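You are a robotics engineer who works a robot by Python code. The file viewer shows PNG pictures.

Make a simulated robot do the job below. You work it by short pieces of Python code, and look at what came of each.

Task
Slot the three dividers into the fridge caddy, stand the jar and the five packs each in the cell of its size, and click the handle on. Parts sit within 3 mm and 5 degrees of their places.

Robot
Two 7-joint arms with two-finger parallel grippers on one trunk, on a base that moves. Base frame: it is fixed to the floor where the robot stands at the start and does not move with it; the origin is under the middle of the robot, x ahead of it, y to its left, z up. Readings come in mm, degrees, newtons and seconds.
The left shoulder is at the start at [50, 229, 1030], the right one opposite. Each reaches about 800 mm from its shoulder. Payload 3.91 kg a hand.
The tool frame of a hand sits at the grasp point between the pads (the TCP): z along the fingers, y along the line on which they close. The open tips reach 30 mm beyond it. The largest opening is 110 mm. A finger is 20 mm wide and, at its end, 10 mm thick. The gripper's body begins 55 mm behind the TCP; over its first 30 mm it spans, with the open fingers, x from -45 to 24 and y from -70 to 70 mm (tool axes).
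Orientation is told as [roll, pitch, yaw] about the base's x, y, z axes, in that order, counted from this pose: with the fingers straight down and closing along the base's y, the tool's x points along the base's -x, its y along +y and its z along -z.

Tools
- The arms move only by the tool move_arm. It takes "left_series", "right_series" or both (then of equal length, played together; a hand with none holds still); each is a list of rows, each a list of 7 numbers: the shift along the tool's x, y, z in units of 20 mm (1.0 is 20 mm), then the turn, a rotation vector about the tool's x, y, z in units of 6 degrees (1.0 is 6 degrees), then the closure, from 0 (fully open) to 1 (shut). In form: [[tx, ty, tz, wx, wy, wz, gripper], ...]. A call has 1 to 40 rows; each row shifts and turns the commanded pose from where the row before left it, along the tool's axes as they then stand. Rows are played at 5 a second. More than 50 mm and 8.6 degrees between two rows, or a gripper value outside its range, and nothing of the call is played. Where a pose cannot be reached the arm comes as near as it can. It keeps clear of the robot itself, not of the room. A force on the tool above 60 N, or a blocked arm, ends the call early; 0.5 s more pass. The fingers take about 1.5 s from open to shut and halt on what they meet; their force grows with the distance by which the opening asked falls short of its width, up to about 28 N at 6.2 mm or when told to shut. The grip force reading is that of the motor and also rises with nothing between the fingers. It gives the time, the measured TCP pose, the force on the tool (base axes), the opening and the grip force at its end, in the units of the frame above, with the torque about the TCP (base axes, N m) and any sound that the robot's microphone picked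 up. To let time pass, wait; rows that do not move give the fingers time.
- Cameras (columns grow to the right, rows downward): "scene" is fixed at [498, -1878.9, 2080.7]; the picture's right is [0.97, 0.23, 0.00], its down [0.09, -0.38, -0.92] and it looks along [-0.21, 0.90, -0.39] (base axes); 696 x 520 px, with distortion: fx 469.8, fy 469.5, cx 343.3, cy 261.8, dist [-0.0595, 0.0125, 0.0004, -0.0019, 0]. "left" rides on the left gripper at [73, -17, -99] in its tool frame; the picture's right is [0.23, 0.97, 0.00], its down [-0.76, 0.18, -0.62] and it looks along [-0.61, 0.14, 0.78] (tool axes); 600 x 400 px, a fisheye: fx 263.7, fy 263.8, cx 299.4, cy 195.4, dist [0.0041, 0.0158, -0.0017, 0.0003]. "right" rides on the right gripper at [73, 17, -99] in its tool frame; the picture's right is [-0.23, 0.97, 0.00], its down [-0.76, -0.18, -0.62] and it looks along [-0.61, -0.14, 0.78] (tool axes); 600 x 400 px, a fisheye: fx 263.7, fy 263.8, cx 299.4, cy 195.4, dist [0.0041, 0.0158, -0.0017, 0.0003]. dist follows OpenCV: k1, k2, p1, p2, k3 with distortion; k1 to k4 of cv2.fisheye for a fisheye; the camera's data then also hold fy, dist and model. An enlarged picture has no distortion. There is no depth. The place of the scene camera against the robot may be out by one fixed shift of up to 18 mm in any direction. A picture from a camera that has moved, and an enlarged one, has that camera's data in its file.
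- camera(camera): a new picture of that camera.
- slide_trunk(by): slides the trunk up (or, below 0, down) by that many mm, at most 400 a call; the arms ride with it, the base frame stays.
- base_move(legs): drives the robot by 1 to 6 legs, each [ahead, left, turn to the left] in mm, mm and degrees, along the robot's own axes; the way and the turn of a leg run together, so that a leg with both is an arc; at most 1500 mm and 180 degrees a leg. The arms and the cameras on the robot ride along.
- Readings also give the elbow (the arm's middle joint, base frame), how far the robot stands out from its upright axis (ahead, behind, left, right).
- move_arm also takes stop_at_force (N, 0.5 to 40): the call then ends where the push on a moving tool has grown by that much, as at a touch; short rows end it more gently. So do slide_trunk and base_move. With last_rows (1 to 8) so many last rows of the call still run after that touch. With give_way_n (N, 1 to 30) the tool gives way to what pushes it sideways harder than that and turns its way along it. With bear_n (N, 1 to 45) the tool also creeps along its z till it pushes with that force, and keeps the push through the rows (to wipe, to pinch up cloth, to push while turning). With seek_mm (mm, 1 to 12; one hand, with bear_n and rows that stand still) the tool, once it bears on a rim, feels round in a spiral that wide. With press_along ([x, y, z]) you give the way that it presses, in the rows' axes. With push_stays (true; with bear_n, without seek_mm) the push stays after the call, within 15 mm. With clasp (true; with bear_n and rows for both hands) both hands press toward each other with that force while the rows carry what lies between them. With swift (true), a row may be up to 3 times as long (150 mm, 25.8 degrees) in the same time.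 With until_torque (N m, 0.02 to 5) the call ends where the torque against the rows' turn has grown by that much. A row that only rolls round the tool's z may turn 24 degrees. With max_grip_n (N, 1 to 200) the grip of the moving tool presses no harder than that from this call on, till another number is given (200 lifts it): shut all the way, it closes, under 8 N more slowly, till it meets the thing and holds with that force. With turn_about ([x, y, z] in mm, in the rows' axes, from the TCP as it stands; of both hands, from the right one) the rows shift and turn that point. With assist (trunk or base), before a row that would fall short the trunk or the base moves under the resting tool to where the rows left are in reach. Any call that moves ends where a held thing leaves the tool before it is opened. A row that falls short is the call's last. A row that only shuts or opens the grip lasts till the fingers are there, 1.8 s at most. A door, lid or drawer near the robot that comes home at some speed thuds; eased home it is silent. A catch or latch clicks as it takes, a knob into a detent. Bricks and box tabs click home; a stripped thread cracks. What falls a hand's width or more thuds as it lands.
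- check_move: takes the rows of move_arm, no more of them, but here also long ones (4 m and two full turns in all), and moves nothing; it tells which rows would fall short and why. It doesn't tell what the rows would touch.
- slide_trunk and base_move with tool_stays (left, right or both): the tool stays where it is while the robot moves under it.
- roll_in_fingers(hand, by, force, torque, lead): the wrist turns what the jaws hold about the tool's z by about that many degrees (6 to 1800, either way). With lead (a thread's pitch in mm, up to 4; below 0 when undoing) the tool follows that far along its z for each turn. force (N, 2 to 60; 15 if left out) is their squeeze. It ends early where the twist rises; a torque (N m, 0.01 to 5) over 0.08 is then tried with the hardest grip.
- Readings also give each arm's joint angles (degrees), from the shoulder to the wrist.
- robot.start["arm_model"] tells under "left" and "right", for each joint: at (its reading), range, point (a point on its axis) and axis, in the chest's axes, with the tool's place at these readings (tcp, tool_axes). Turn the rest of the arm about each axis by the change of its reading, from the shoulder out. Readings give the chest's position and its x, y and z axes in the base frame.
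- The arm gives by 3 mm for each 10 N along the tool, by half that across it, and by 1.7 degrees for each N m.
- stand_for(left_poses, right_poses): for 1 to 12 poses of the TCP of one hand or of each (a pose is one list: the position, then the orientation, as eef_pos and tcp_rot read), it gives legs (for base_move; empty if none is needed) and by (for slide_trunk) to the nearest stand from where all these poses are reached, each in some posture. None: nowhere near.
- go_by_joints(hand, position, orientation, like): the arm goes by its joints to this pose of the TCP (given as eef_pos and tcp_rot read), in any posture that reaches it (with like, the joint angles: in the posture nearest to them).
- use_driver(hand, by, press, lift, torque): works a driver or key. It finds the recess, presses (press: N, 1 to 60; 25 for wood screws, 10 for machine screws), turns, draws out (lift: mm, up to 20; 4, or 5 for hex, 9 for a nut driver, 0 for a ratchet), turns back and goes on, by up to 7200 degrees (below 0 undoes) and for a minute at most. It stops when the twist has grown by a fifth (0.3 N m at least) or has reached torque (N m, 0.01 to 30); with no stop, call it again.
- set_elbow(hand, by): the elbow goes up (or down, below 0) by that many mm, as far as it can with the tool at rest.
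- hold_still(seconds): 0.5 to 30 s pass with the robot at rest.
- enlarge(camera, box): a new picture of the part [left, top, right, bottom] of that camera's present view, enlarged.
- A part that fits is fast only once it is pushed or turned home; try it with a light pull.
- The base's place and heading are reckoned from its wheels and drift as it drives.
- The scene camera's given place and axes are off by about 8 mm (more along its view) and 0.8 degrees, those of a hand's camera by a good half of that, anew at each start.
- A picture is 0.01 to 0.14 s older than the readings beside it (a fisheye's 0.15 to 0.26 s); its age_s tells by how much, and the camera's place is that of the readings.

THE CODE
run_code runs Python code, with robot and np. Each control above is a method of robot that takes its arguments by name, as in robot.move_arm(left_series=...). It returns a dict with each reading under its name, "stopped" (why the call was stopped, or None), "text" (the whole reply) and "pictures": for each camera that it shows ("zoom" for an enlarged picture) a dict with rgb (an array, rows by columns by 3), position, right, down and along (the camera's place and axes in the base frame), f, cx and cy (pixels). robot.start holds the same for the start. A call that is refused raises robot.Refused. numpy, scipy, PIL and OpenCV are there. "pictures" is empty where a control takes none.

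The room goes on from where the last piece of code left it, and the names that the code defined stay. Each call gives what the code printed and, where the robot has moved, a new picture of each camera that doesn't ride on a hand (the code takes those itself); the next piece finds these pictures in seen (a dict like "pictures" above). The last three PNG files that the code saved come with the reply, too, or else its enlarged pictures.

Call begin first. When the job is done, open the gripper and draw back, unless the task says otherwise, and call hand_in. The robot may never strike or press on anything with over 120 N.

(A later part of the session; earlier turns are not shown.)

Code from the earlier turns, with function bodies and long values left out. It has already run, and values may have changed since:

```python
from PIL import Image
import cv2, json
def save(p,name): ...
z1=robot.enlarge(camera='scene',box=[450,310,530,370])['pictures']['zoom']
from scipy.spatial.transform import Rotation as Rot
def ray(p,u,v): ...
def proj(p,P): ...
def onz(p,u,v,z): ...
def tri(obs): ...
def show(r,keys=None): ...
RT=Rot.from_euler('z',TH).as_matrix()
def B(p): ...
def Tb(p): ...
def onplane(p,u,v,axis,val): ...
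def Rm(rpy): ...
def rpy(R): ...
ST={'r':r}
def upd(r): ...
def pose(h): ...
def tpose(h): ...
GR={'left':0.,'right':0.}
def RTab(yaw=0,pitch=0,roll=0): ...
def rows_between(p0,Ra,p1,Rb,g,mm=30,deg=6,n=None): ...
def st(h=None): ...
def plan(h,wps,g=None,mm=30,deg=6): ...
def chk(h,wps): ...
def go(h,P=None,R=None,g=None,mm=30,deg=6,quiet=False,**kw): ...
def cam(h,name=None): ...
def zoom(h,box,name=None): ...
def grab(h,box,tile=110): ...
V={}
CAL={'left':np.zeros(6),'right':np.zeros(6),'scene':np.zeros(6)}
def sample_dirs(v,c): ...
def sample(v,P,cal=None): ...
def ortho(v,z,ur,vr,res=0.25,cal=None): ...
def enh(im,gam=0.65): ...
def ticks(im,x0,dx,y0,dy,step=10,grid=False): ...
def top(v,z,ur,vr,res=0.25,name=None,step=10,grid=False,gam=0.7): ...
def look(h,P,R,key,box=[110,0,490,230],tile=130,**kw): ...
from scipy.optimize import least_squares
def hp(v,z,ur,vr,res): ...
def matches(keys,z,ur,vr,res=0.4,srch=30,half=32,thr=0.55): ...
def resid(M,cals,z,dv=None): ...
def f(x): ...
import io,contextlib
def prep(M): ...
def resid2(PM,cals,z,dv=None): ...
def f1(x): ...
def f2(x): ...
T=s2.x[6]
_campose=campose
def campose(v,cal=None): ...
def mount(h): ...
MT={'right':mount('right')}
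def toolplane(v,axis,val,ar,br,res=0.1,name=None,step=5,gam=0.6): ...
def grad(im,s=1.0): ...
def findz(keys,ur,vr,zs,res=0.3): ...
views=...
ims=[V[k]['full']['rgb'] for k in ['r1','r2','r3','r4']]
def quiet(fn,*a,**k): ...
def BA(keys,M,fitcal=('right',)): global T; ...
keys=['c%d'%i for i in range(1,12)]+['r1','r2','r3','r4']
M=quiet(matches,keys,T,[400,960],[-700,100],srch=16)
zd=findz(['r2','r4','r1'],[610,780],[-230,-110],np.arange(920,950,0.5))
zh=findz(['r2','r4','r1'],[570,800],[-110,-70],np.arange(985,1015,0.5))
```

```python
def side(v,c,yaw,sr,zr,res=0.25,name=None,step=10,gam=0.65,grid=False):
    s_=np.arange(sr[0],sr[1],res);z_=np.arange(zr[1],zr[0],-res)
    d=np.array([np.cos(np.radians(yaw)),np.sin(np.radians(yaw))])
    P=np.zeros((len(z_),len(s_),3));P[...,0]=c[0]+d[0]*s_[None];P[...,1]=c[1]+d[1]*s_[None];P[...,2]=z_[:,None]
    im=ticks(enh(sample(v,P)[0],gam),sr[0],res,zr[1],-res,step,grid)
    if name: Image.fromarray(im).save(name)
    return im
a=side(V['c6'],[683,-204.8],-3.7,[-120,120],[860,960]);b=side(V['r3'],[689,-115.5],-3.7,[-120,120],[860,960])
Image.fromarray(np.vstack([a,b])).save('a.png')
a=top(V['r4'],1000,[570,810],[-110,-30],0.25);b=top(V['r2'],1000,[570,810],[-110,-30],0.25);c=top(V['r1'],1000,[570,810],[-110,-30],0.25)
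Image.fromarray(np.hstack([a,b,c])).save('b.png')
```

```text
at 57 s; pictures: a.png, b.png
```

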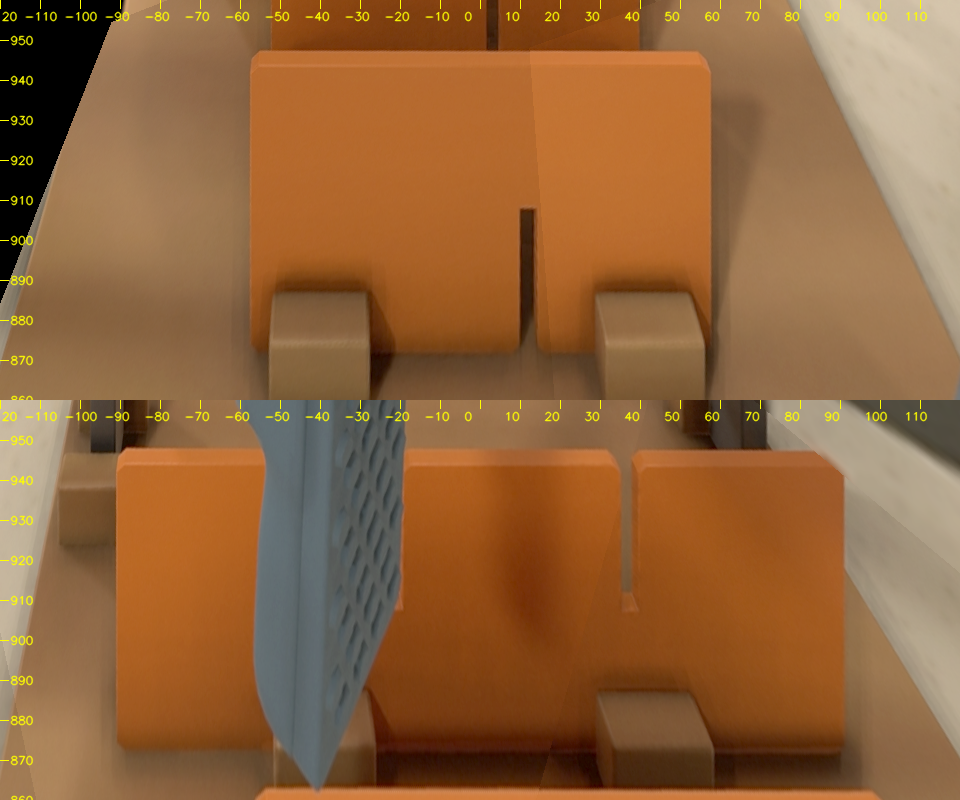

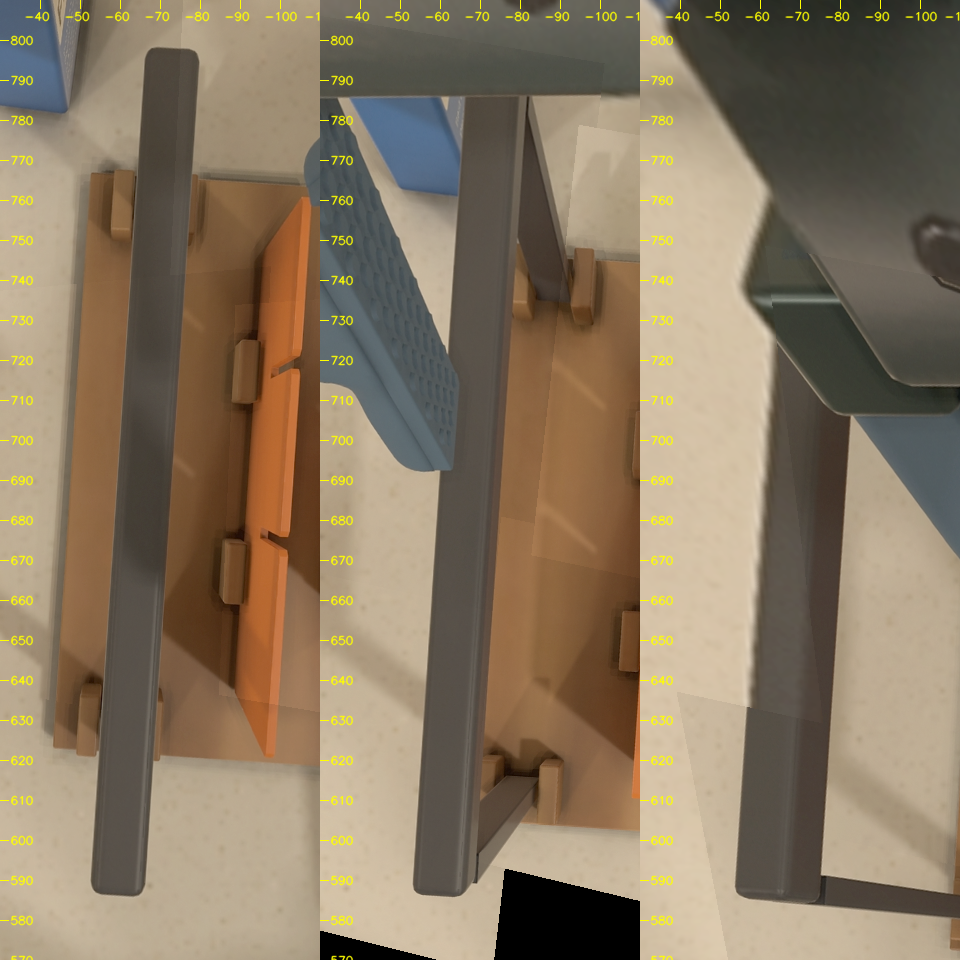

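```python
go('right',[680,-450,1120],RTab(0))
views=[('l1',[700,100,1090],RTab(0,10)),('l2',[830,0,1070],RTab(0,5)),('l3',[820,40,1070],RTab(-45,0,-15)),('l4',[760,60,1080],RTab(20,-15,-25)),('l5',[720,20,1090],RTab(80,10)),('l6',[590,-100,1090],RTab(20,22)),('l7',[560,-160,1090],RTab(-30,20,15))]
chk('left',[(p,R) for k,p,R in views])
```

```text
right t 60.3 pos [ 680.1 -452.  1120.4] rpy [0.1 0.2 0.2] F [-0.4  0.1  0.6] M [-0.01  0.01  0.04] open 110.0 gf 0.0 q [ 130   59 -110   98  -68  102 -142] elb [ 439. -618. 1238.] stopped None
left hand would fall short: row 6, 7, 8 (row 6: joint 7 at its end (1 is at the shoulder); short by 3.0 mm and 3.0 degrees; another posture of the arm reaches the last pose; with assist the robot looks for a place from which the rows are in reach)
at 60 s; pictures: scene
```

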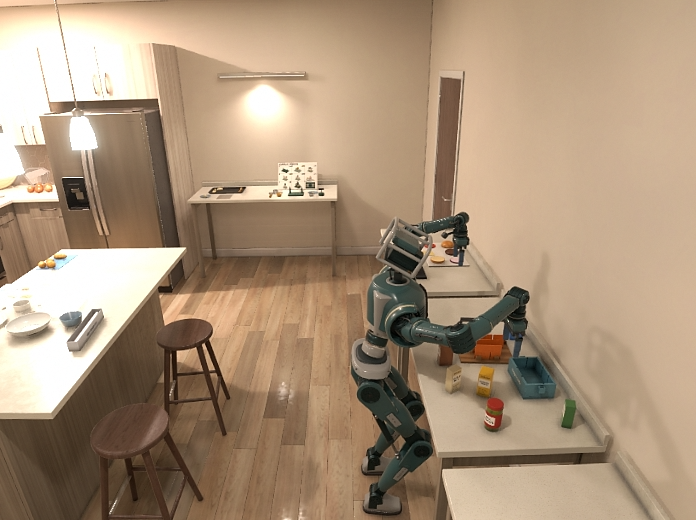

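```python
views=[('l1',[700,100,1090],RTab(0,10)),('l2',[830,0,1070],RTab(0,5)),('l3',[820,40,1070],RTab(45,0,15)),('l4',[760,60,1080],RTab(20,-15,-25)),('l5',[720,20,1090],RTab(80,10)),('l6',[590,-100,1090],RTab(20,22)),('l7',[560,-160,1090],RTab(-30,20,15))]
c=chk('left',[(p,R) for k,p,R in views])
if 'every row' in c['text']:
    for k,p,R in views: look('left',p,R,k)
    ims=[V[k[0]]['full']['rgb'] for k in views];ims.append(ims[0]*0)
    Image.fromarray(np.vstack([np.hstack(ims[i:i+2]) for i in (0,2,4,6)])).save('a.png')
```

```text
every row is in reach
left t 62.1 pos [ 701.3   99.2 1088.3] rpy [ 0.4 10.1  0.2] F [-0.3  0.4  0.2] M [0.02 0.01 0.  ] open 110.2 gf 0.0 q [ 127   41 -117   90  -56   97 -137] elb [ 501.  285. 1270.] stopped None
left t 64.3 pos [ 829.4   -0.  1070.6] rpy [0.2 5.3 0.1] F [ 0.1 -0.2  0. ] M [-0.03 -0.03  0.05] open 110.2 gf 0.0 q [ 113   12 -115   49  -57   96 -148] elb [ 585.  141. 1245.] stopped None
left t 66.9 pos [ 820.6   39.4 1070.6] rpy [14.9  0.1 44.9] F [ 0.2 -0.  -1. ] M [-0.03 -0.04  0.  ] open 110.2 gf 0.2 q [ 116    9 -126   45  -55  102 -108] elb [ 582.  130. 1254.] stopped None
left t 69.7 pos [ 758.5   61.  1080.3] rpy [-25.  -15.1  20.4] F [-0.2 -0.1 -0.1] M [0.   0.   0.01] open 110.2 gf 0.0 q [ 128   51 -118  104  -70   58 -116] elb [ 469.  326. 1254.] stopped None
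left t 73.1 pos [ 721.3   19.5 1091.2] rpy [-0.1 10.3 79.8] F [-0.3 -0.3  0.2] M [0.01 0.02 0.04] open 110.2 gf 0.1 q [ 132   33 -124   91  -47   77  -57] elb [ 502.  253. 1302.] stopped None
left t 76.2 pos [ 588.2 -102.4 1087.2] rpy [ 0.4 21.9 20.2] F [ 0.4  0.6 -0.7] M [ 0.01 -0.01  0.  ] open 110.2 gf 0.1 q [ 123   23 -105  101  -38   84  -90] elb [ 547.  205. 1285.] stopped None
left t 79.3 pos [ 559.6 -161.5 1088.8] rpy [ 15.   19.7 -30. ] F [-0.4 -0.6  0.2] M [ 0.02 -0.01 -0.02] open 110.2 gf 0.0 q [ 123   -3  -99   90  -48  104 -125] elb [ 559.   62. 1298.] stopped None
at 80 s; pictures: scene, a.png
```

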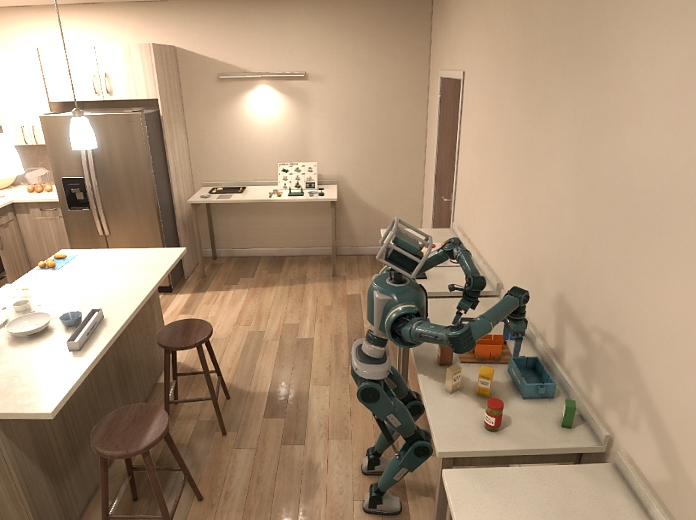

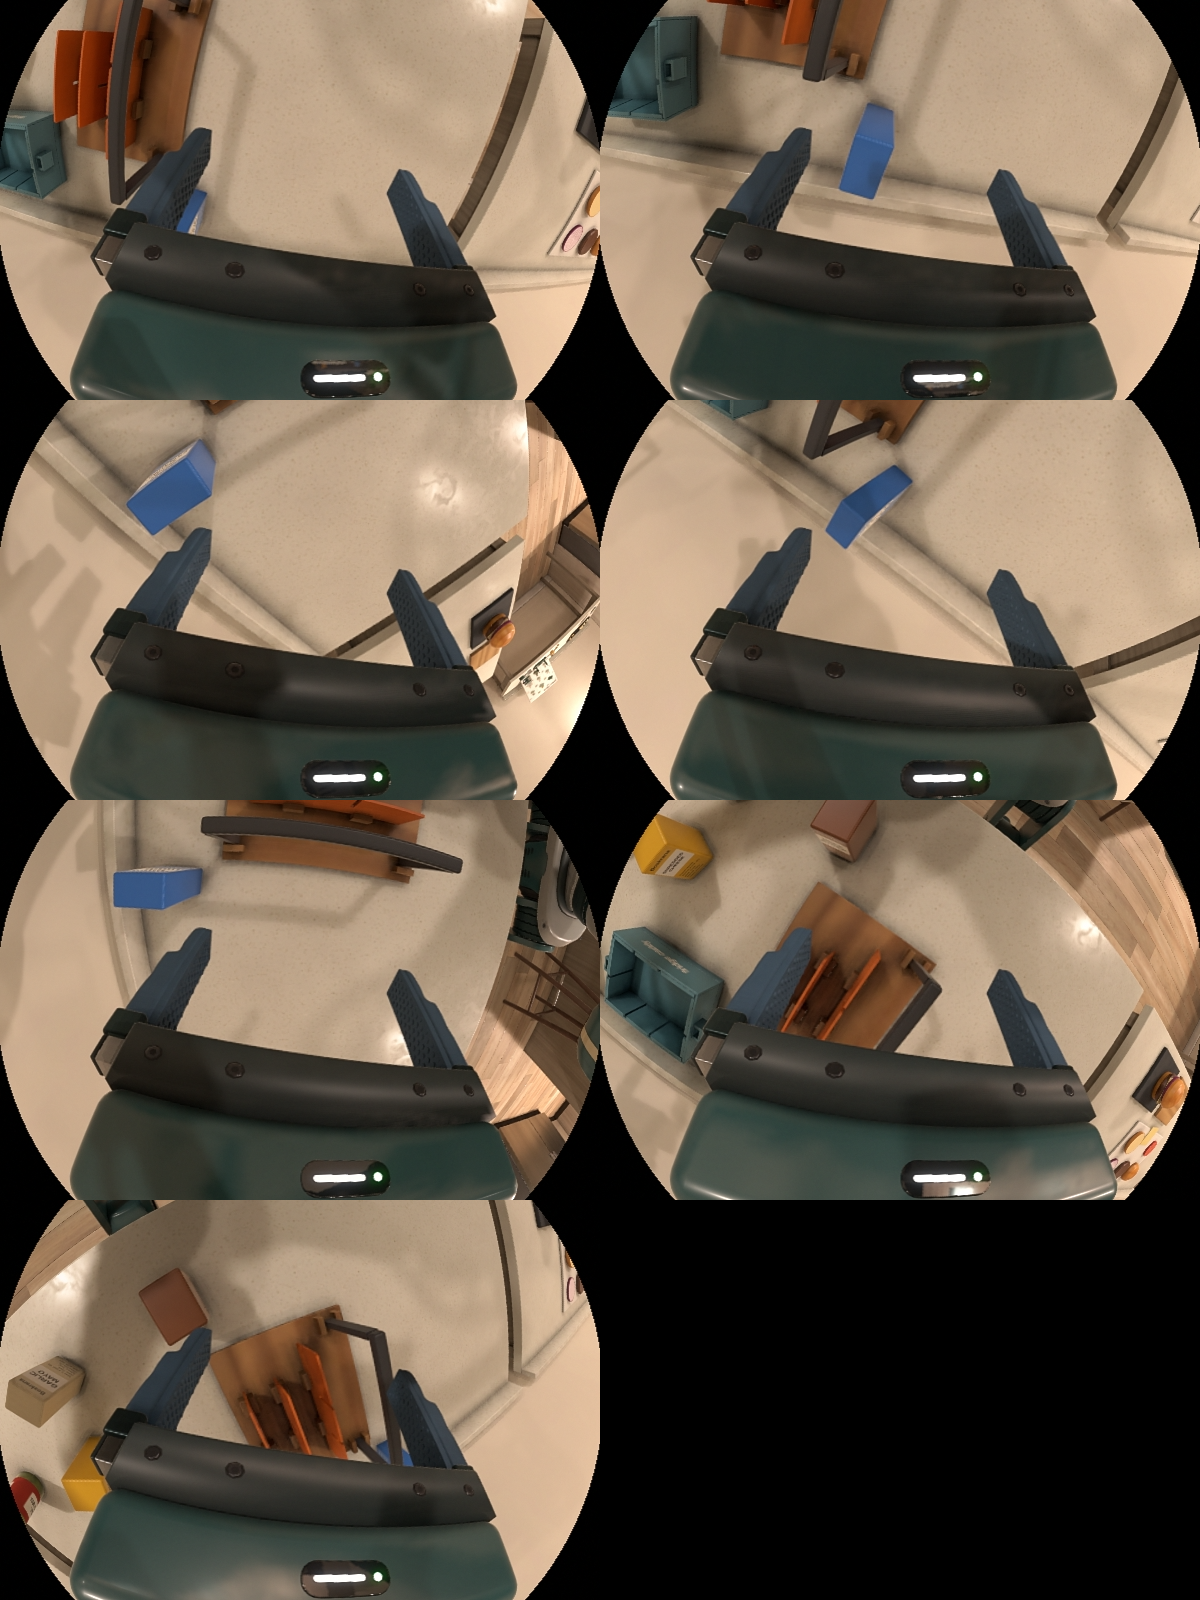

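```python
lk=['l%d'%i for i in range(1,8)]
M2=quiet(matches,lk+['r1','r2','r3','r4','c11'],T,[400,900],[-400,350],srch=34)
M2=[m for m in M2 if m[0][0]=='l']
print(len(M2))
keys=keys+lk
BA(keys,M+M2,('right','left'))
MT['right']=mount('right');MT['left']=mount('left');print(MT)
```

```text
3748
[ -1.62  -2.62  -4.85  -0.01   0.18  -0.1   -4.39  -1.39  -4.35   0.12   0.01  -0.03 861.7 ] [0.04 0.04] [0.08 0.08]
c1 327 [ 0.9  -0.16 -0.71  0.04 -0.01 -0.  ]
c10 759 [ 0.41  1.07 -0.02  0.01  0.05 -0.04]
c11 663 [-0.31 -0.04  0.03 -0.01  0.03  0.1 ]
c2 799 [-1.77 -0.18 -0.3   0.    0.08  0.08]
c3 492 [ 0.56  0.    0.22  0.01  0.   -0.1 ]
c4 369 [-0.7   0.02 -0.03 -0.05  0.03 -0.13]
c5 842 [-0.39 -0.31  0.13 -0.01 -0.05  0.03]
c6 958 [ 0.97 -0.65 -0.04  0.   -0.    0.08]
c7 672 [-0.69  0.01 -0.11  0.1  -0.08 -0.07]
c8 806 [ 0.64  0.72  0.5   0.03  0.04 -0.04]
c9 923 [ 0.53  0.59 -1.    0.05 -0.03  0.03]
l1 950 [-0.38 -0.78  0.28  0.05 -0.04 -0.05]
l2 761 [ 0.31 -0.63  0.17  0.05  0.04 -0.13]
l3 1045 [-0.37  0.62  0.27 -0.06 -0.16  0.04]
l4 591 [-0.46 -0.21 -0.2  -0.03 -0.    0.03]
l5 1002 [ 0.09  0.18 -0.01 -0.03 -0.02 -0.05]
l6 703 [-0.21  0.05 -0.9   0.08  0.01  0.  ]
l7 1196 [0.4  0.13 0.52 0.04 0.02 0.08]
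r1 1041 [ 0.33  0.56 -0.25 -0.02 -0.03  0.03]
r2 1062 [ 0.53 -0.72  0.7   0.05  0.1  -0.07]
r3 775 [-0.62 -0.32  0.26 -0.02 -0.08  0.04]
r4 532 [-0.    0.12  0.38 -0.04  0.08  0.04]
{'right': (array([  79.15,   16.69, -101.62]), array([[-0.22, -0.76, -0.61],
       [ 0.97, -0.18, -0.14],
       [-0.  , -0.62,  0.78]]), array([0.66, 0.73, 0.88])), 'left': (array([  76.29,  -22.44, -100.22]), array([[ 0.23, -0.76, -0.61],
       [ 0.97,  0.18,  0.14],
       [ 0.  , -0.62,  0.78]]), array([0.65, 0.82, 0.53]))}
at 80 s; pictures: none, as the robot has not moved
```

```python
P0={'brown':((490,-245),['l7','l6','r1']),'mayo':((488,-425),['c10','c11','r1']),'cheese':((608,-445),['c6','c10','r1','c11']),'jar':((590,-630),['c9','c6','c8']),'green':((870,-630),['c1','c2','c8']),'ice':((870,-40),['l2','l3','l5','l4'])}
rows=[]
for n_,(c,ks) in P0.items():
    ur=[c[0]-50,c[0]+50];vr=[c[1]-50,c[1]+50]
    zt=findz(ks,ur,vr,np.arange(935,985,0.5),0.4);print(n_,zt)
    rows.append(np.hstack([top(V[k],zt[0],ur,vr,0.25) for k in ks[:3]]))
Image.fromarray(np.vstack(rows[:3])).save('a.png');Image.fromarray(np.vstack(rows[3:])).save('b.png')
```

```text
brown (np.float64(959.0), 0.31)
mayo (np.float64(970.0), 0.19)
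cheese (np.float64(964.5), 0.41)
jar (np.float64(972.5), 0.29)
green (np.float64(957.0), 0.21)
ice (np.float64(974.0), 0.3)
at 80 s; pictures: a.png, b.png
```

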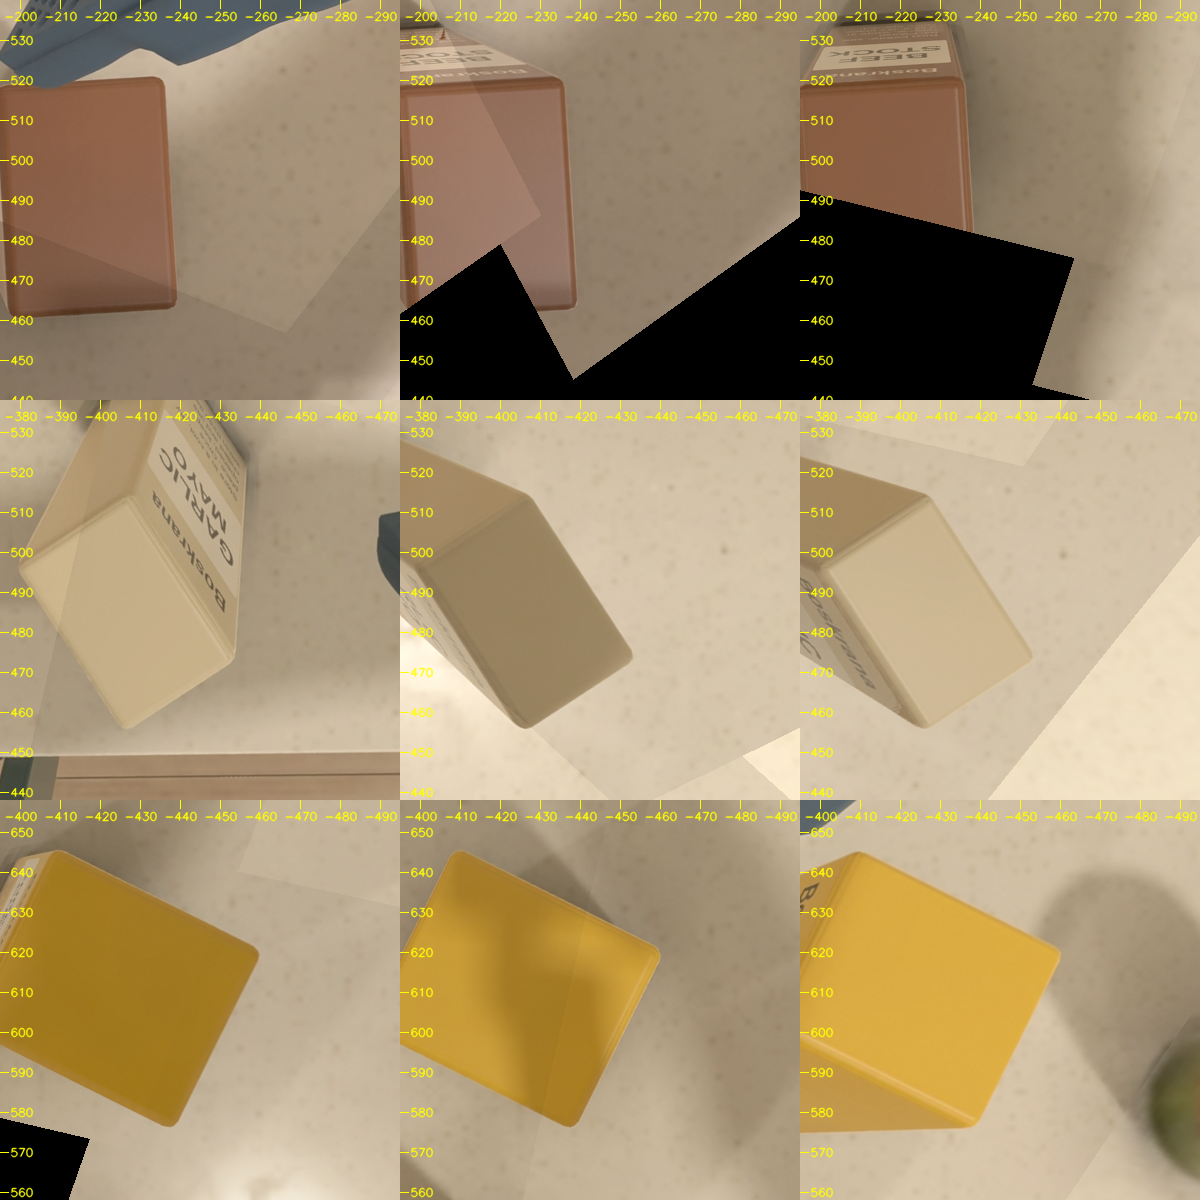

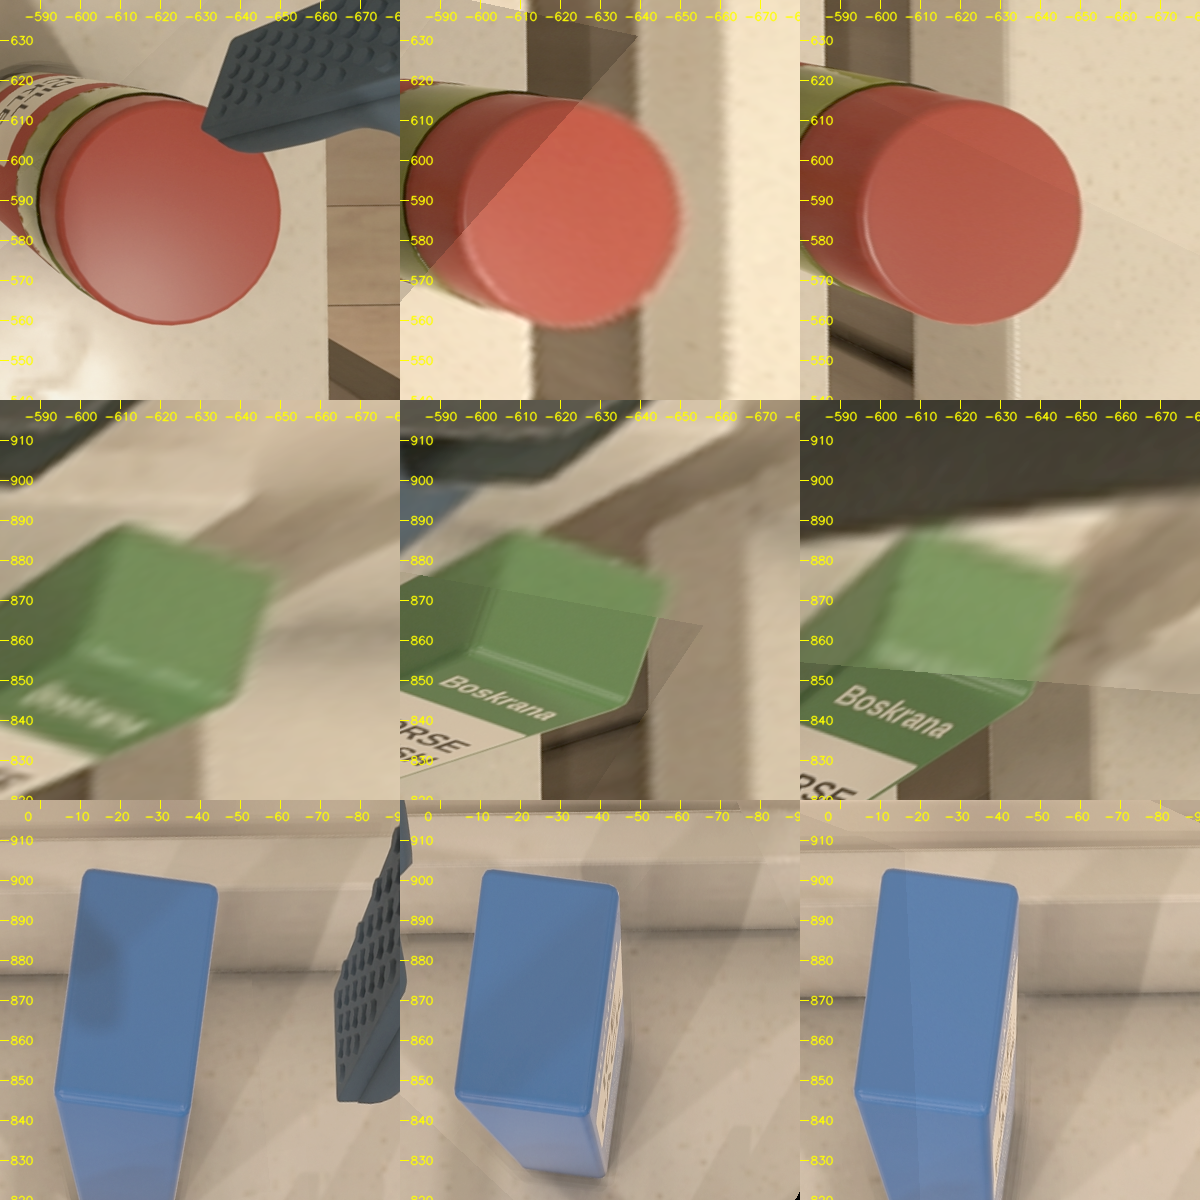

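```python
go('left',[620,200,1150],RTab(0))
toolplane(V['c2'],0,10,[-95,95],[-70,40],0.16,'a.png',10)
go('right',[700,-330,1080],RTab(-90))
S=cam('scene');c=proj(S,B([700,-330,1160]))[0];print(c)
zz=zoom('scene',[c[0]-58,c[1]-48,c[0]+58,c[1]+44],'b.png')
```

```text
left t 82.9 pos [ 621.1  202.5 1148.1] rpy [-0.2 -0.1 -0.1] F [ 0.6 -0.1  0.5] M [-0.01 -0.01  0.  ] open 110.2 gf 0.0 q [ 133   67 -103  106  -65  111 -138] elb [ 402.  374. 1221.] stopped None
right t 86.4 pos [ 702.  -330.4 1078.7] rpy [ -0.2  -0.3 -90.2] F [ 0.4 -0.6 -0.3] M [ 0.01  0.04 -0.02] open 110.0 gf 0.0 q [ 129   41 -118   99  -62   86  -39] elb [ 498. -550. 1279.] stopped None
[507.42 315.69]
at 86 s; pictures: scene, a.png, b.png
```

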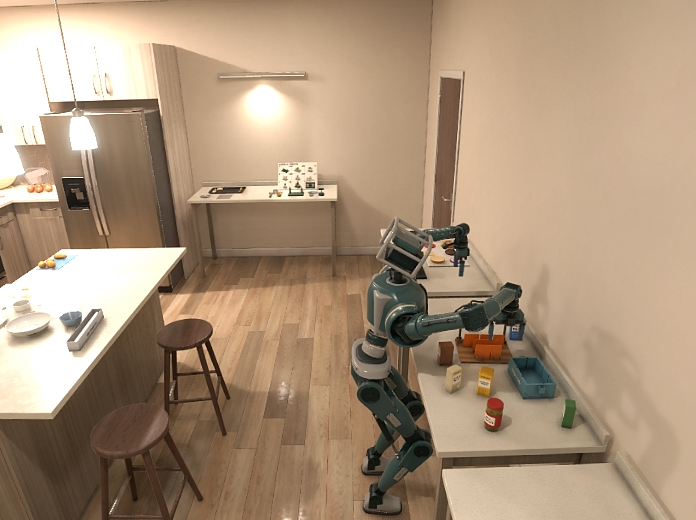

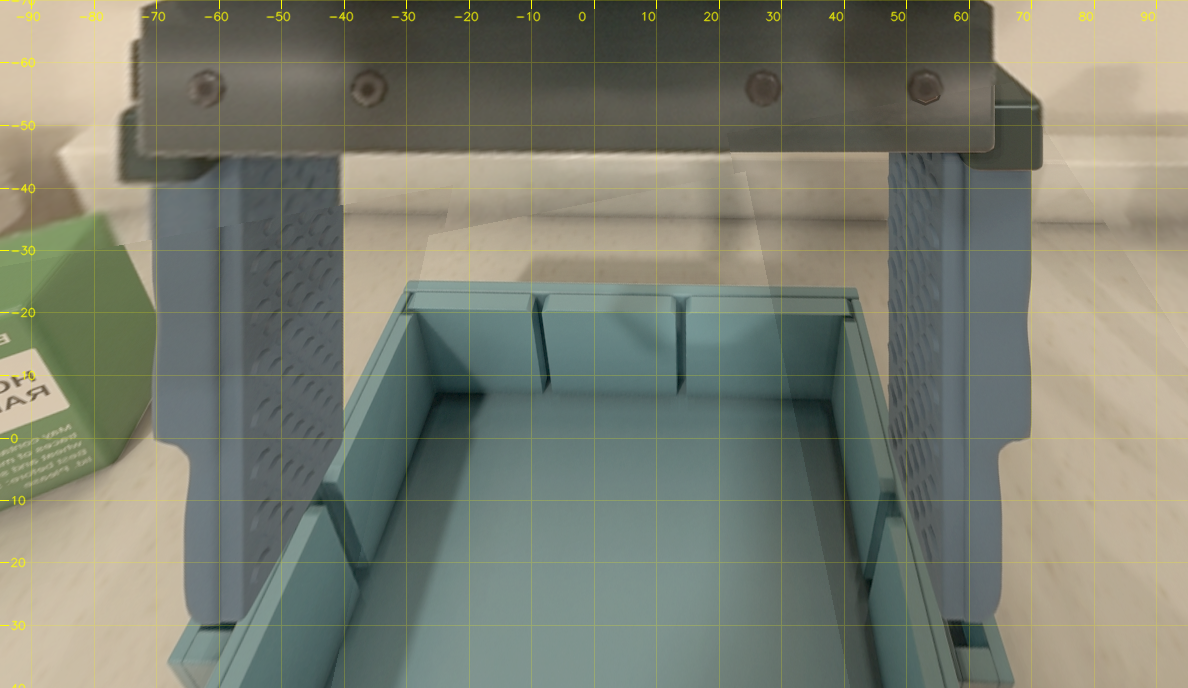

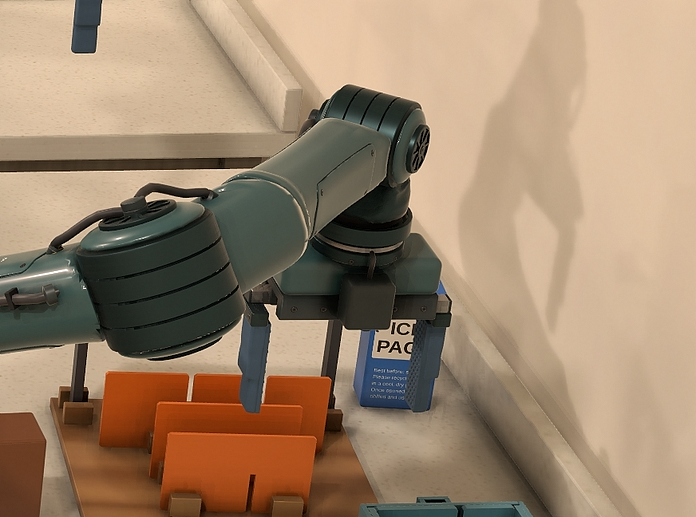

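```python
UR=[380,960];VR=[-720,380];RES=0.4
acc=None
for k in keys:
    h_,m_=hp(V[k],T,UR,VR,RES)
    o,_=campose(V[k])
    us=np.arange(UR[1],UR[0],-RES);vs=np.arange(VR[1],VR[0],-RES)
    d2=(us[:,None]-o[0])**2+(vs[None]-o[1])**2+(o[2]-T)**2
    w=m_*(1e5/d2)**2
    if acc is None: acc=np.zeros_like(w);ws=np.zeros_like(w)
    acc+=h_*w;ws+=w
MAP=(acc/np.maximum(ws,1e-6)).astype(np.float32);MAPM=ws>0.05
def register(v,srch=12,half=32,thr=0.5,verbose=True,prior=(2.0,0.25)):
    v.pop('dv',None)
    for it in range(2):
        A,ma=hp(v,T,UR,VR,RES);A=A.astype(np.float32);o,Rc=campose(v);D=[];W=[]
        for i in range(half+srch,A.shape[0]-half-srch,36):
            for j in range(half+srch,A.shape[1]-half-srch,36):
                sl=np.s_[i-half:i+half,j-half:j+half]
                if not ma[i,j] or ma[sl].mean()<0.95 or MAPM[sl].mean()<0.9: continue
                c=cv2.matchTemplate(MAP[i-half-srch:i+half+srch,j-half-srch:j+half+srch],A[sl],cv2.TM_CCOEFF_NORMED)
                y,x=np.unravel_index(c.argmax(),c.shape)
                if c[y,x]<thr or min(x,y)<1 or max(x,y)>=2*srch: continue
                c2=c.copy();c2[max(0,y-6):y+7,max(0,x-6):x+7]=0
                if c2.max()>0.75*c[y,x]: continue
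                dy=y-srch+0.5*(c[y-1,x]-c[y+1,x])/(c[y-1,x]-2*c[y,x]+c[y+1,x]);dx=x-srch+0.5*(c[y,x-1]-c[y,x+1])/(c[y,x-1]-2*c[y,x]+c[y,x+1])
                Pa=np.array([UR[1]-i*RES,VR[1]-j*RES,T]);D.append((Pa-o)@Rc);W.append(Pa-np.array([dy,dx,0])*RES)
        if len(D)<4:
            print('register: few matches',len(D));return None
        D=np.array(D);W=np.array(W);o0,R0_=_campose(v)
        def ff(x):
            w=D@(Rot.from_rotvec(np.radians(x[3:])).as_matrix()@R0_).T;oo=o0+x[:3]
            e=(oo+w*((T-oo[2])/w[:,2])[:,None]-W)[:,:2]
            return np.r_[e.ravel()/0.2,x[:2]/prior[0],x[2]/0.8,x[3:5]/0.12,x[5]/prior[1]]
        s=least_squares(ff,v.get('dv',np.zeros(6)),loss='soft_l1',f_scale=2);v['dv']=s.x;srch=min(srch,12)
    if verbose: print('reg n',len(D),'dv',s.x,'res',np.median(np.abs(s.fun[:-6]))*0.2)
    return s.x
def vtcp(v):
    o,Rc=campose(v);om,Rmn,_=MT[v['h']]
    Rt=Rc@Rmn.T;return o-Rt@om,Rt
def snap(h,key=None,box=[110,0,490,230],tile=130,reg=True,**kw):
    upd(robot.hold_still(seconds=0.5))
    v=grab(h,box,tile)
    if reg:
        register(v,**kw)
        p,Rt=vtcp(v);print('vis tcp',p,rpy(Rt),'| read',*tpose(h))
    if key: SN[key]=v
    return v
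SN={}
go('right',[689,-200,1080],RTab(-3.7),g=0.836)
go('right',[689,-114,1040],RTab(-3.7))
v=snap('right','a')
top(v,943.5,[590,790],[-220,-40],0.25,'a.png');save(v['full'],'b.png')
```

```text
right t 89.9 pos [ 687.1 -199.2 1080.7] rpy [ 0.3 -0.2 -3.4] F [-0.8  0.3 -0.1] M [-0.    0.04  0.01] open 17.6 gf 0.0 q [ 120   24 -102   95  -64   88 -109] elb [ 556. -471. 1269.] stopped None
right t 91.2 pos [ 689.7 -113.6 1040.4] rpy [-0.1 -0.1 -4.1] F [ 0.4 -0.2  0.4] M [ 0.03 -0.02 -0.03] open 17.6 gf 0.1 q [ 115   10 -103   86  -65   84 -104] elb [ 584. -392. 1254.] stopped None
reg n 322 dv [ 1.3   1.02 -0.32 -0.04  0.01 -0.01] res 0.030975003979051507
vis tcp [ 690.36 -113.84 1041.67] [ 0.05 -0.12 -4.05] | read [ 689.01 -113.6  1041.4 ] [-0.  -0.1 -4. ]
at 92 s; pictures: scene, a.png, b.png
```

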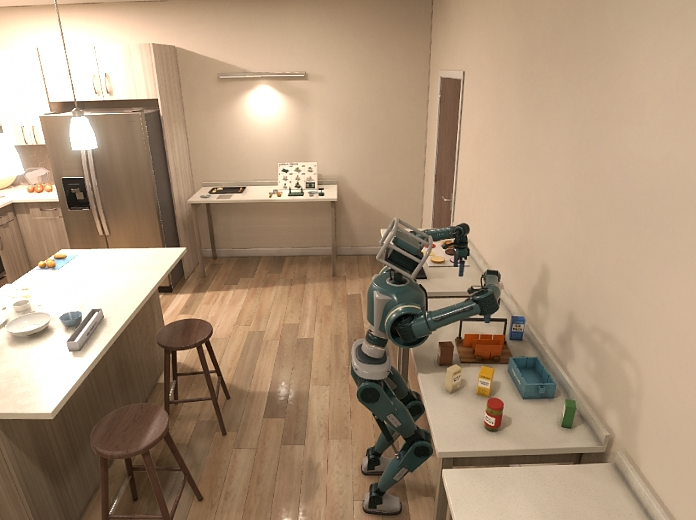

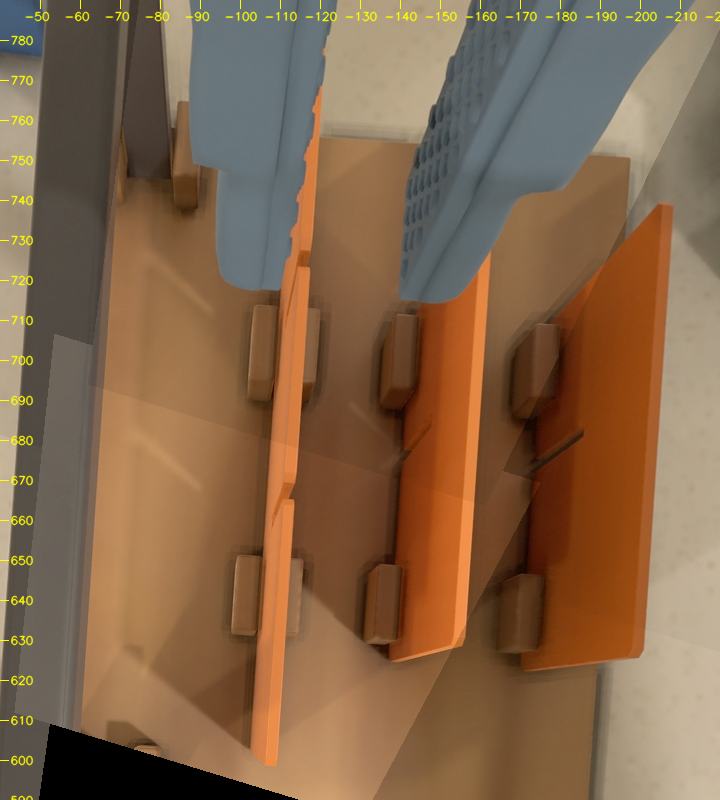

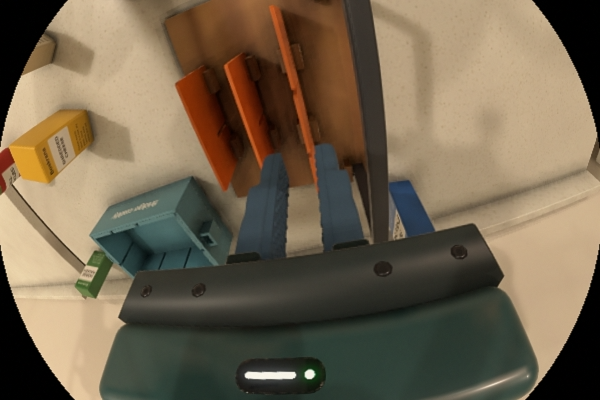

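```python
EST={}
def setest(v):
    EST[v['h']]=vtcp(v)
def mv(h,P=None,R=None,g=None,mm=30,deg=6,n=None,extra=0,pr=True,**kw):
    """move relative to the tracked pose estimate (table frame); R given in table frame"""
    if g is not None: GR[h]=g
    p,Ra=EST[h]
    P=p.copy() if P is None else np.array([a if a is not None else b for a,b in zip(P,p)],float)
    R=Ra if R is None else R
    rows=rows_between(p,Ra,P,R,GR[h],mm,deg,n)+[[0,0,0,0,0,0,GR[h]]]*extra
    while rows:
        r=upd(robot.move_arm(**{h+'_series':rows[:40]},**kw));rows=rows[40:]
        if r['stopped']:break
    pm,Rmm=pose(h);pm=Tb(pm)-OFF;Rmm=RT.T@Rmm
    if r['stopped'] or np.linalg.norm(pm-P)>4: EST[h]=(pm,Rmm);print('** estimate reset; wanted',P)
    else: EST[h]=(P,R)
    if pr or r['stopped']: st(h)
    for line in r['text'].split('\n'):
        if 'sound' in line.lower() or 'hear' in line.lower(): print(line)
    return r
OFF=np.zeros(3)
def Y(yaw,pitch=0,roll=0): return Rm([roll,pitch,yaw])
setest(v)
mv('right',[689,-113.8,985],Y(-3.7))
r=mv('right',[689,-113.8,955],Y(-3.7),stop_at_force=5)
v=snap('right','a');save(v['full'],'b.png')
S=cam('scene');c=proj(S,B([689,-114,960]))[0]
zz=zoom('scene',[c[0]-58,c[1]-54,c[0]+58,c[1]+34],'a.png')
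```

```text
right t 92.5 pos [ 689.5 -114.3  983.7] rpy [-0.1 -0.1 -3.6] F [-1.   0.4  0.4] M [0.01 0.03 0.01] open 17.6 gf 0.1 q [ 110   10 -107   89  -69   77 -102] elb [ 591. -392. 1232.] stopped None
right t 94.0 pos [ 688.7 -117.2  954.9] rpy [-0.1 -0.1 -3.5] F [-1.  -0.2  0.2] M [ 0.   -0.03  0.04] open 17.6 gf 0.0 q [ 108   10 -109   90  -72   75 -101] elb [ 597. -392. 1219.] stopped None
reg n 33 dv [ 1.33 -0.58  0.32 -0.01  0.02  0.04] res 0.03195117142661985
vis tcp [ 689.28 -117.15  954.74] [-0.03  0.02 -3.56] | read [ 688.67 -117.12  955.4 ] [-0.1 -0.1 -3.5]
at 95 s; pictures: scene, b.png, a.png
```

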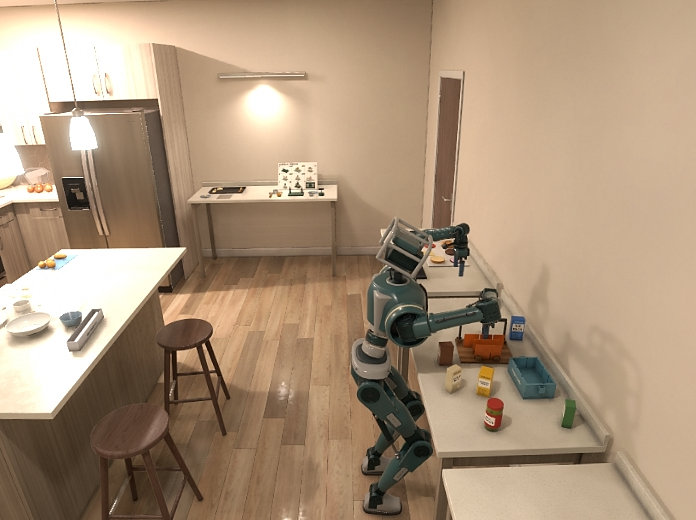

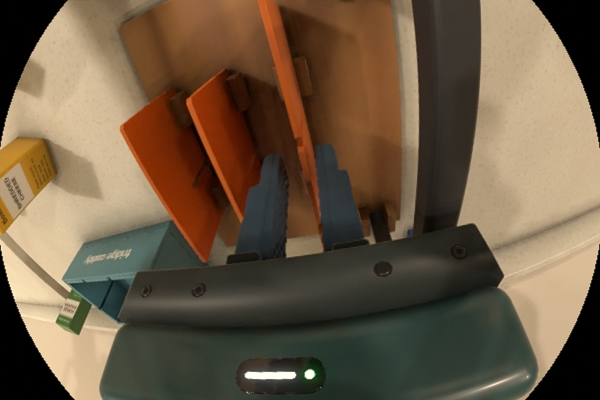

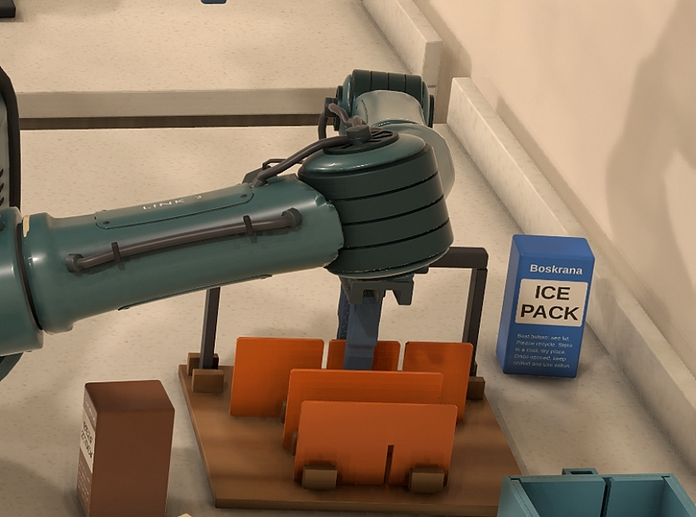

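```python
print(ST['r']['right_joint angles'],ST['r']['chest position'])
setest(v)
r=mv('right',[689,-114,955],Y(-3.7),extra=2)
print(r['right_joint angles'],r['chest position'])
v=snap('right','a');save(v['full'],'b.png')
print(ST['r']['right_joint angles'],ST['r']['chest position'])
```

```text
[107.5, 9.6, -109.1, 90.0, -72.1, 74.6, -101.2] [273.7, -69.9, 1131.3]
right t 95.2 pos [ 688.8 -112.1  953.6] rpy [-0.1 -0.1 -3.6] F [0.3 0.7 0.1] M [ 0.    0.02 -0.03] open 17.6 gf 0.1 q [ 107    9 -109   89  -72   75 -101] elb [ 599. -390. 1214.] stopped None
[107.4, 8.9, -109.0, 89.4, -72.0, 74.7, -101.1] [273.8, -69.9, 1131.3]
reg n 44 dv [ 0.46  0.33  0.51 -0.1   0.03  0.12] res 0.02830293985120136
vis tcp [ 689.29 -113.11  954.95] [-0.01  0.   -3.56] | read [ 688.66 -112.07  953.5 ] [-0.1 -0.1 -3.5]
[107.4, 8.9, -109.0, 89.4, -72.0, 74.7, -101.1] [273.7, -69.9, 1131.3]
at 96 s; pictures: scene, b.png
```

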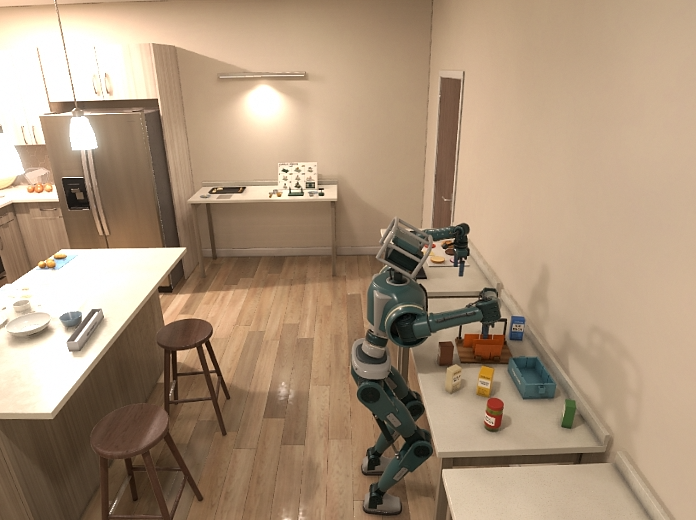

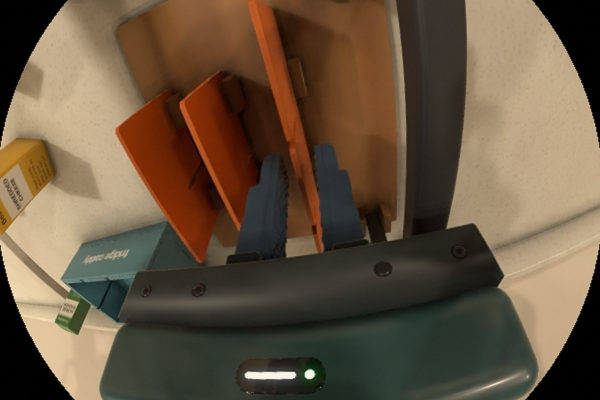

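```python
setest(v)
r=mv('right',g=1.0,extra=3)
r=mv('right',[None,-113.8,975],mm=5,stop_at_force=10)
if not r['stopped']:
    r=mv('right',[None,None,1100],mm=20)
v=snap('right','a');save(v['full'],'b.png')
S=cam('scene');c=proj(S,B([689,-114,1040]))[0]
zz=zoom('scene',[c[0]-58,c[1]-44,c[0]+58,c[1]+44],'a.png')
```

```text
right t 97.1 pos [ 688.8 -112.1  953.5] rpy [-0.1 -0.1 -3.5] F [ 1.5 -0.4  0.1] M [ 0.01 -0.    0.01] open 2.0 gf 27.6 q [ 107    9 -109   89  -72   75 -101] elb [ 599. -390. 1214.] stopped None
right t 98.6 pos [ 688.8 -112.1  974.3] rpy [-0.1 -0.1 -3.6] F [-0.2  0.7 -0.1] M [-0.01  0.   -0.02] open 2.0 gf 27.8 q [ 109    9 -107   89  -70   77 -102] elb [ 593. -389. 1229.] stopped None
right t 100.5 pos [ 687.8 -113.6 1099.2] rpy [-0.1 -0.1 -3.6] F [ 0.1 -0.4 -0.3] M [-0.   -0.02 -0.01] open 2.0 gf 28.0 q [ 119    9  -99   82  -61   90 -106] elb [ 573. -391. 1279.] stopped None
reg n 485 dv [ 0.97 -1.5  -0.15 -0.14 -0.04 -0.04] res 0.028658108422220607
vis tcp [ 688.46 -113.31 1100.2 ] [-0.    0.   -3.57] | read [ 687.82 -113.41 1099.  ] [-0.1 -0.1 -3.5]
at 101 s; pictures: scene, b.png, a.png
```

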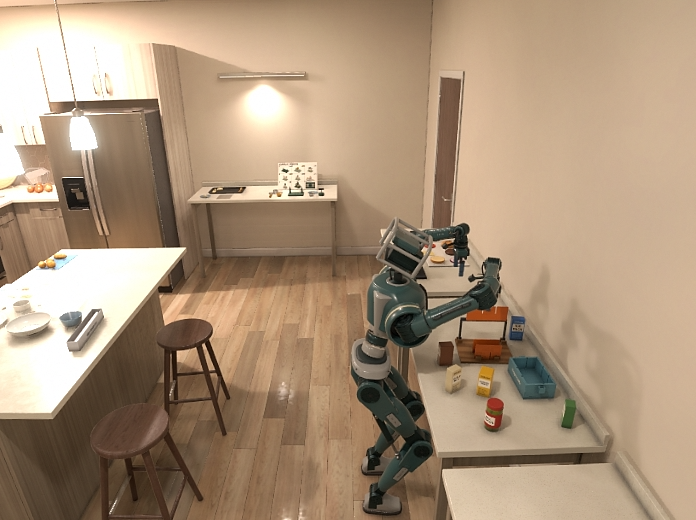

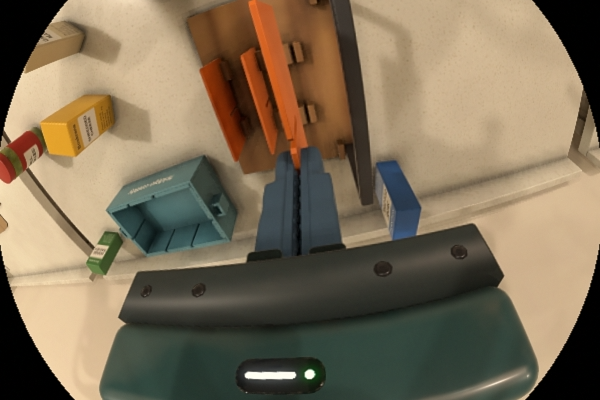

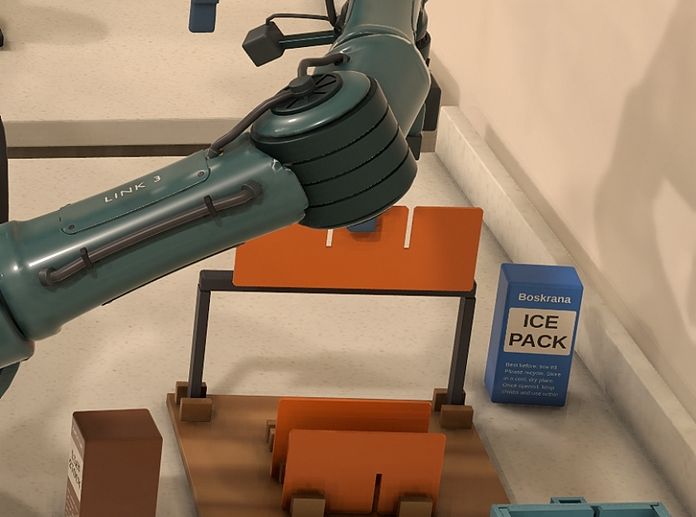

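```python
setest(v)
mv('right',[760,-300,1100],Y(-45))
mv('right',[825.9,-378.8,1050],Y(-89.2))
v=snap('right','a',box=[130,0,470,230],tile=115);save(v['full'],'b.png')
a=toolplane(v,2,11.4,[-30,100],[-15,15],0.12,step=5)
b=toolplane(v,2,83,[-30,100],[-15,15],0.12,step=5)
c=toolplane(v,1,1.5,[-30,100],[0,95],0.12,step=5)
Image.fromarray(np.vstack([a,b,c])).save('a.png')
top(V['c2'],933.75,[745,885],[-490,-270],0.16,'c.png',5,True)
```

```text
right t 102.9 pos [ 760.  -299.4 1099.6] rpy [ -0.3   0.  -45.1] F [ 0.7 -0.4 -0.5] M [-0.01  0.   -0.02] open 2.0 gf 27.5 q [ 122   31 -110   80  -63   92  -89] elb [ 541. -501. 1270.] stopped None
right t 105.0 pos [ 826.6 -376.7 1051.2] rpy [ -0.   -0.1 -89.2] F [-0.5  0.  -0.6] M [-0.01 -0.03  0.01] open 2.0 gf 28.1 q [ 116   31 -117   64  -64   88  -63] elb [ 553. -499. 1241.] stopped None
reg n 158 dv [ 0.41  0.13 -0.15 -0.05 -0.01 -0.11] res 0.04636710056706761
vis tcp [ 824.5  -378.1  1051.17] [  0.03   0.01 -89.14] | read [ 826.21 -377.05 1050.3 ] [  0.    0.  -89.2]
at 105 s; pictures: scene, b.png, a.png, c.png
```

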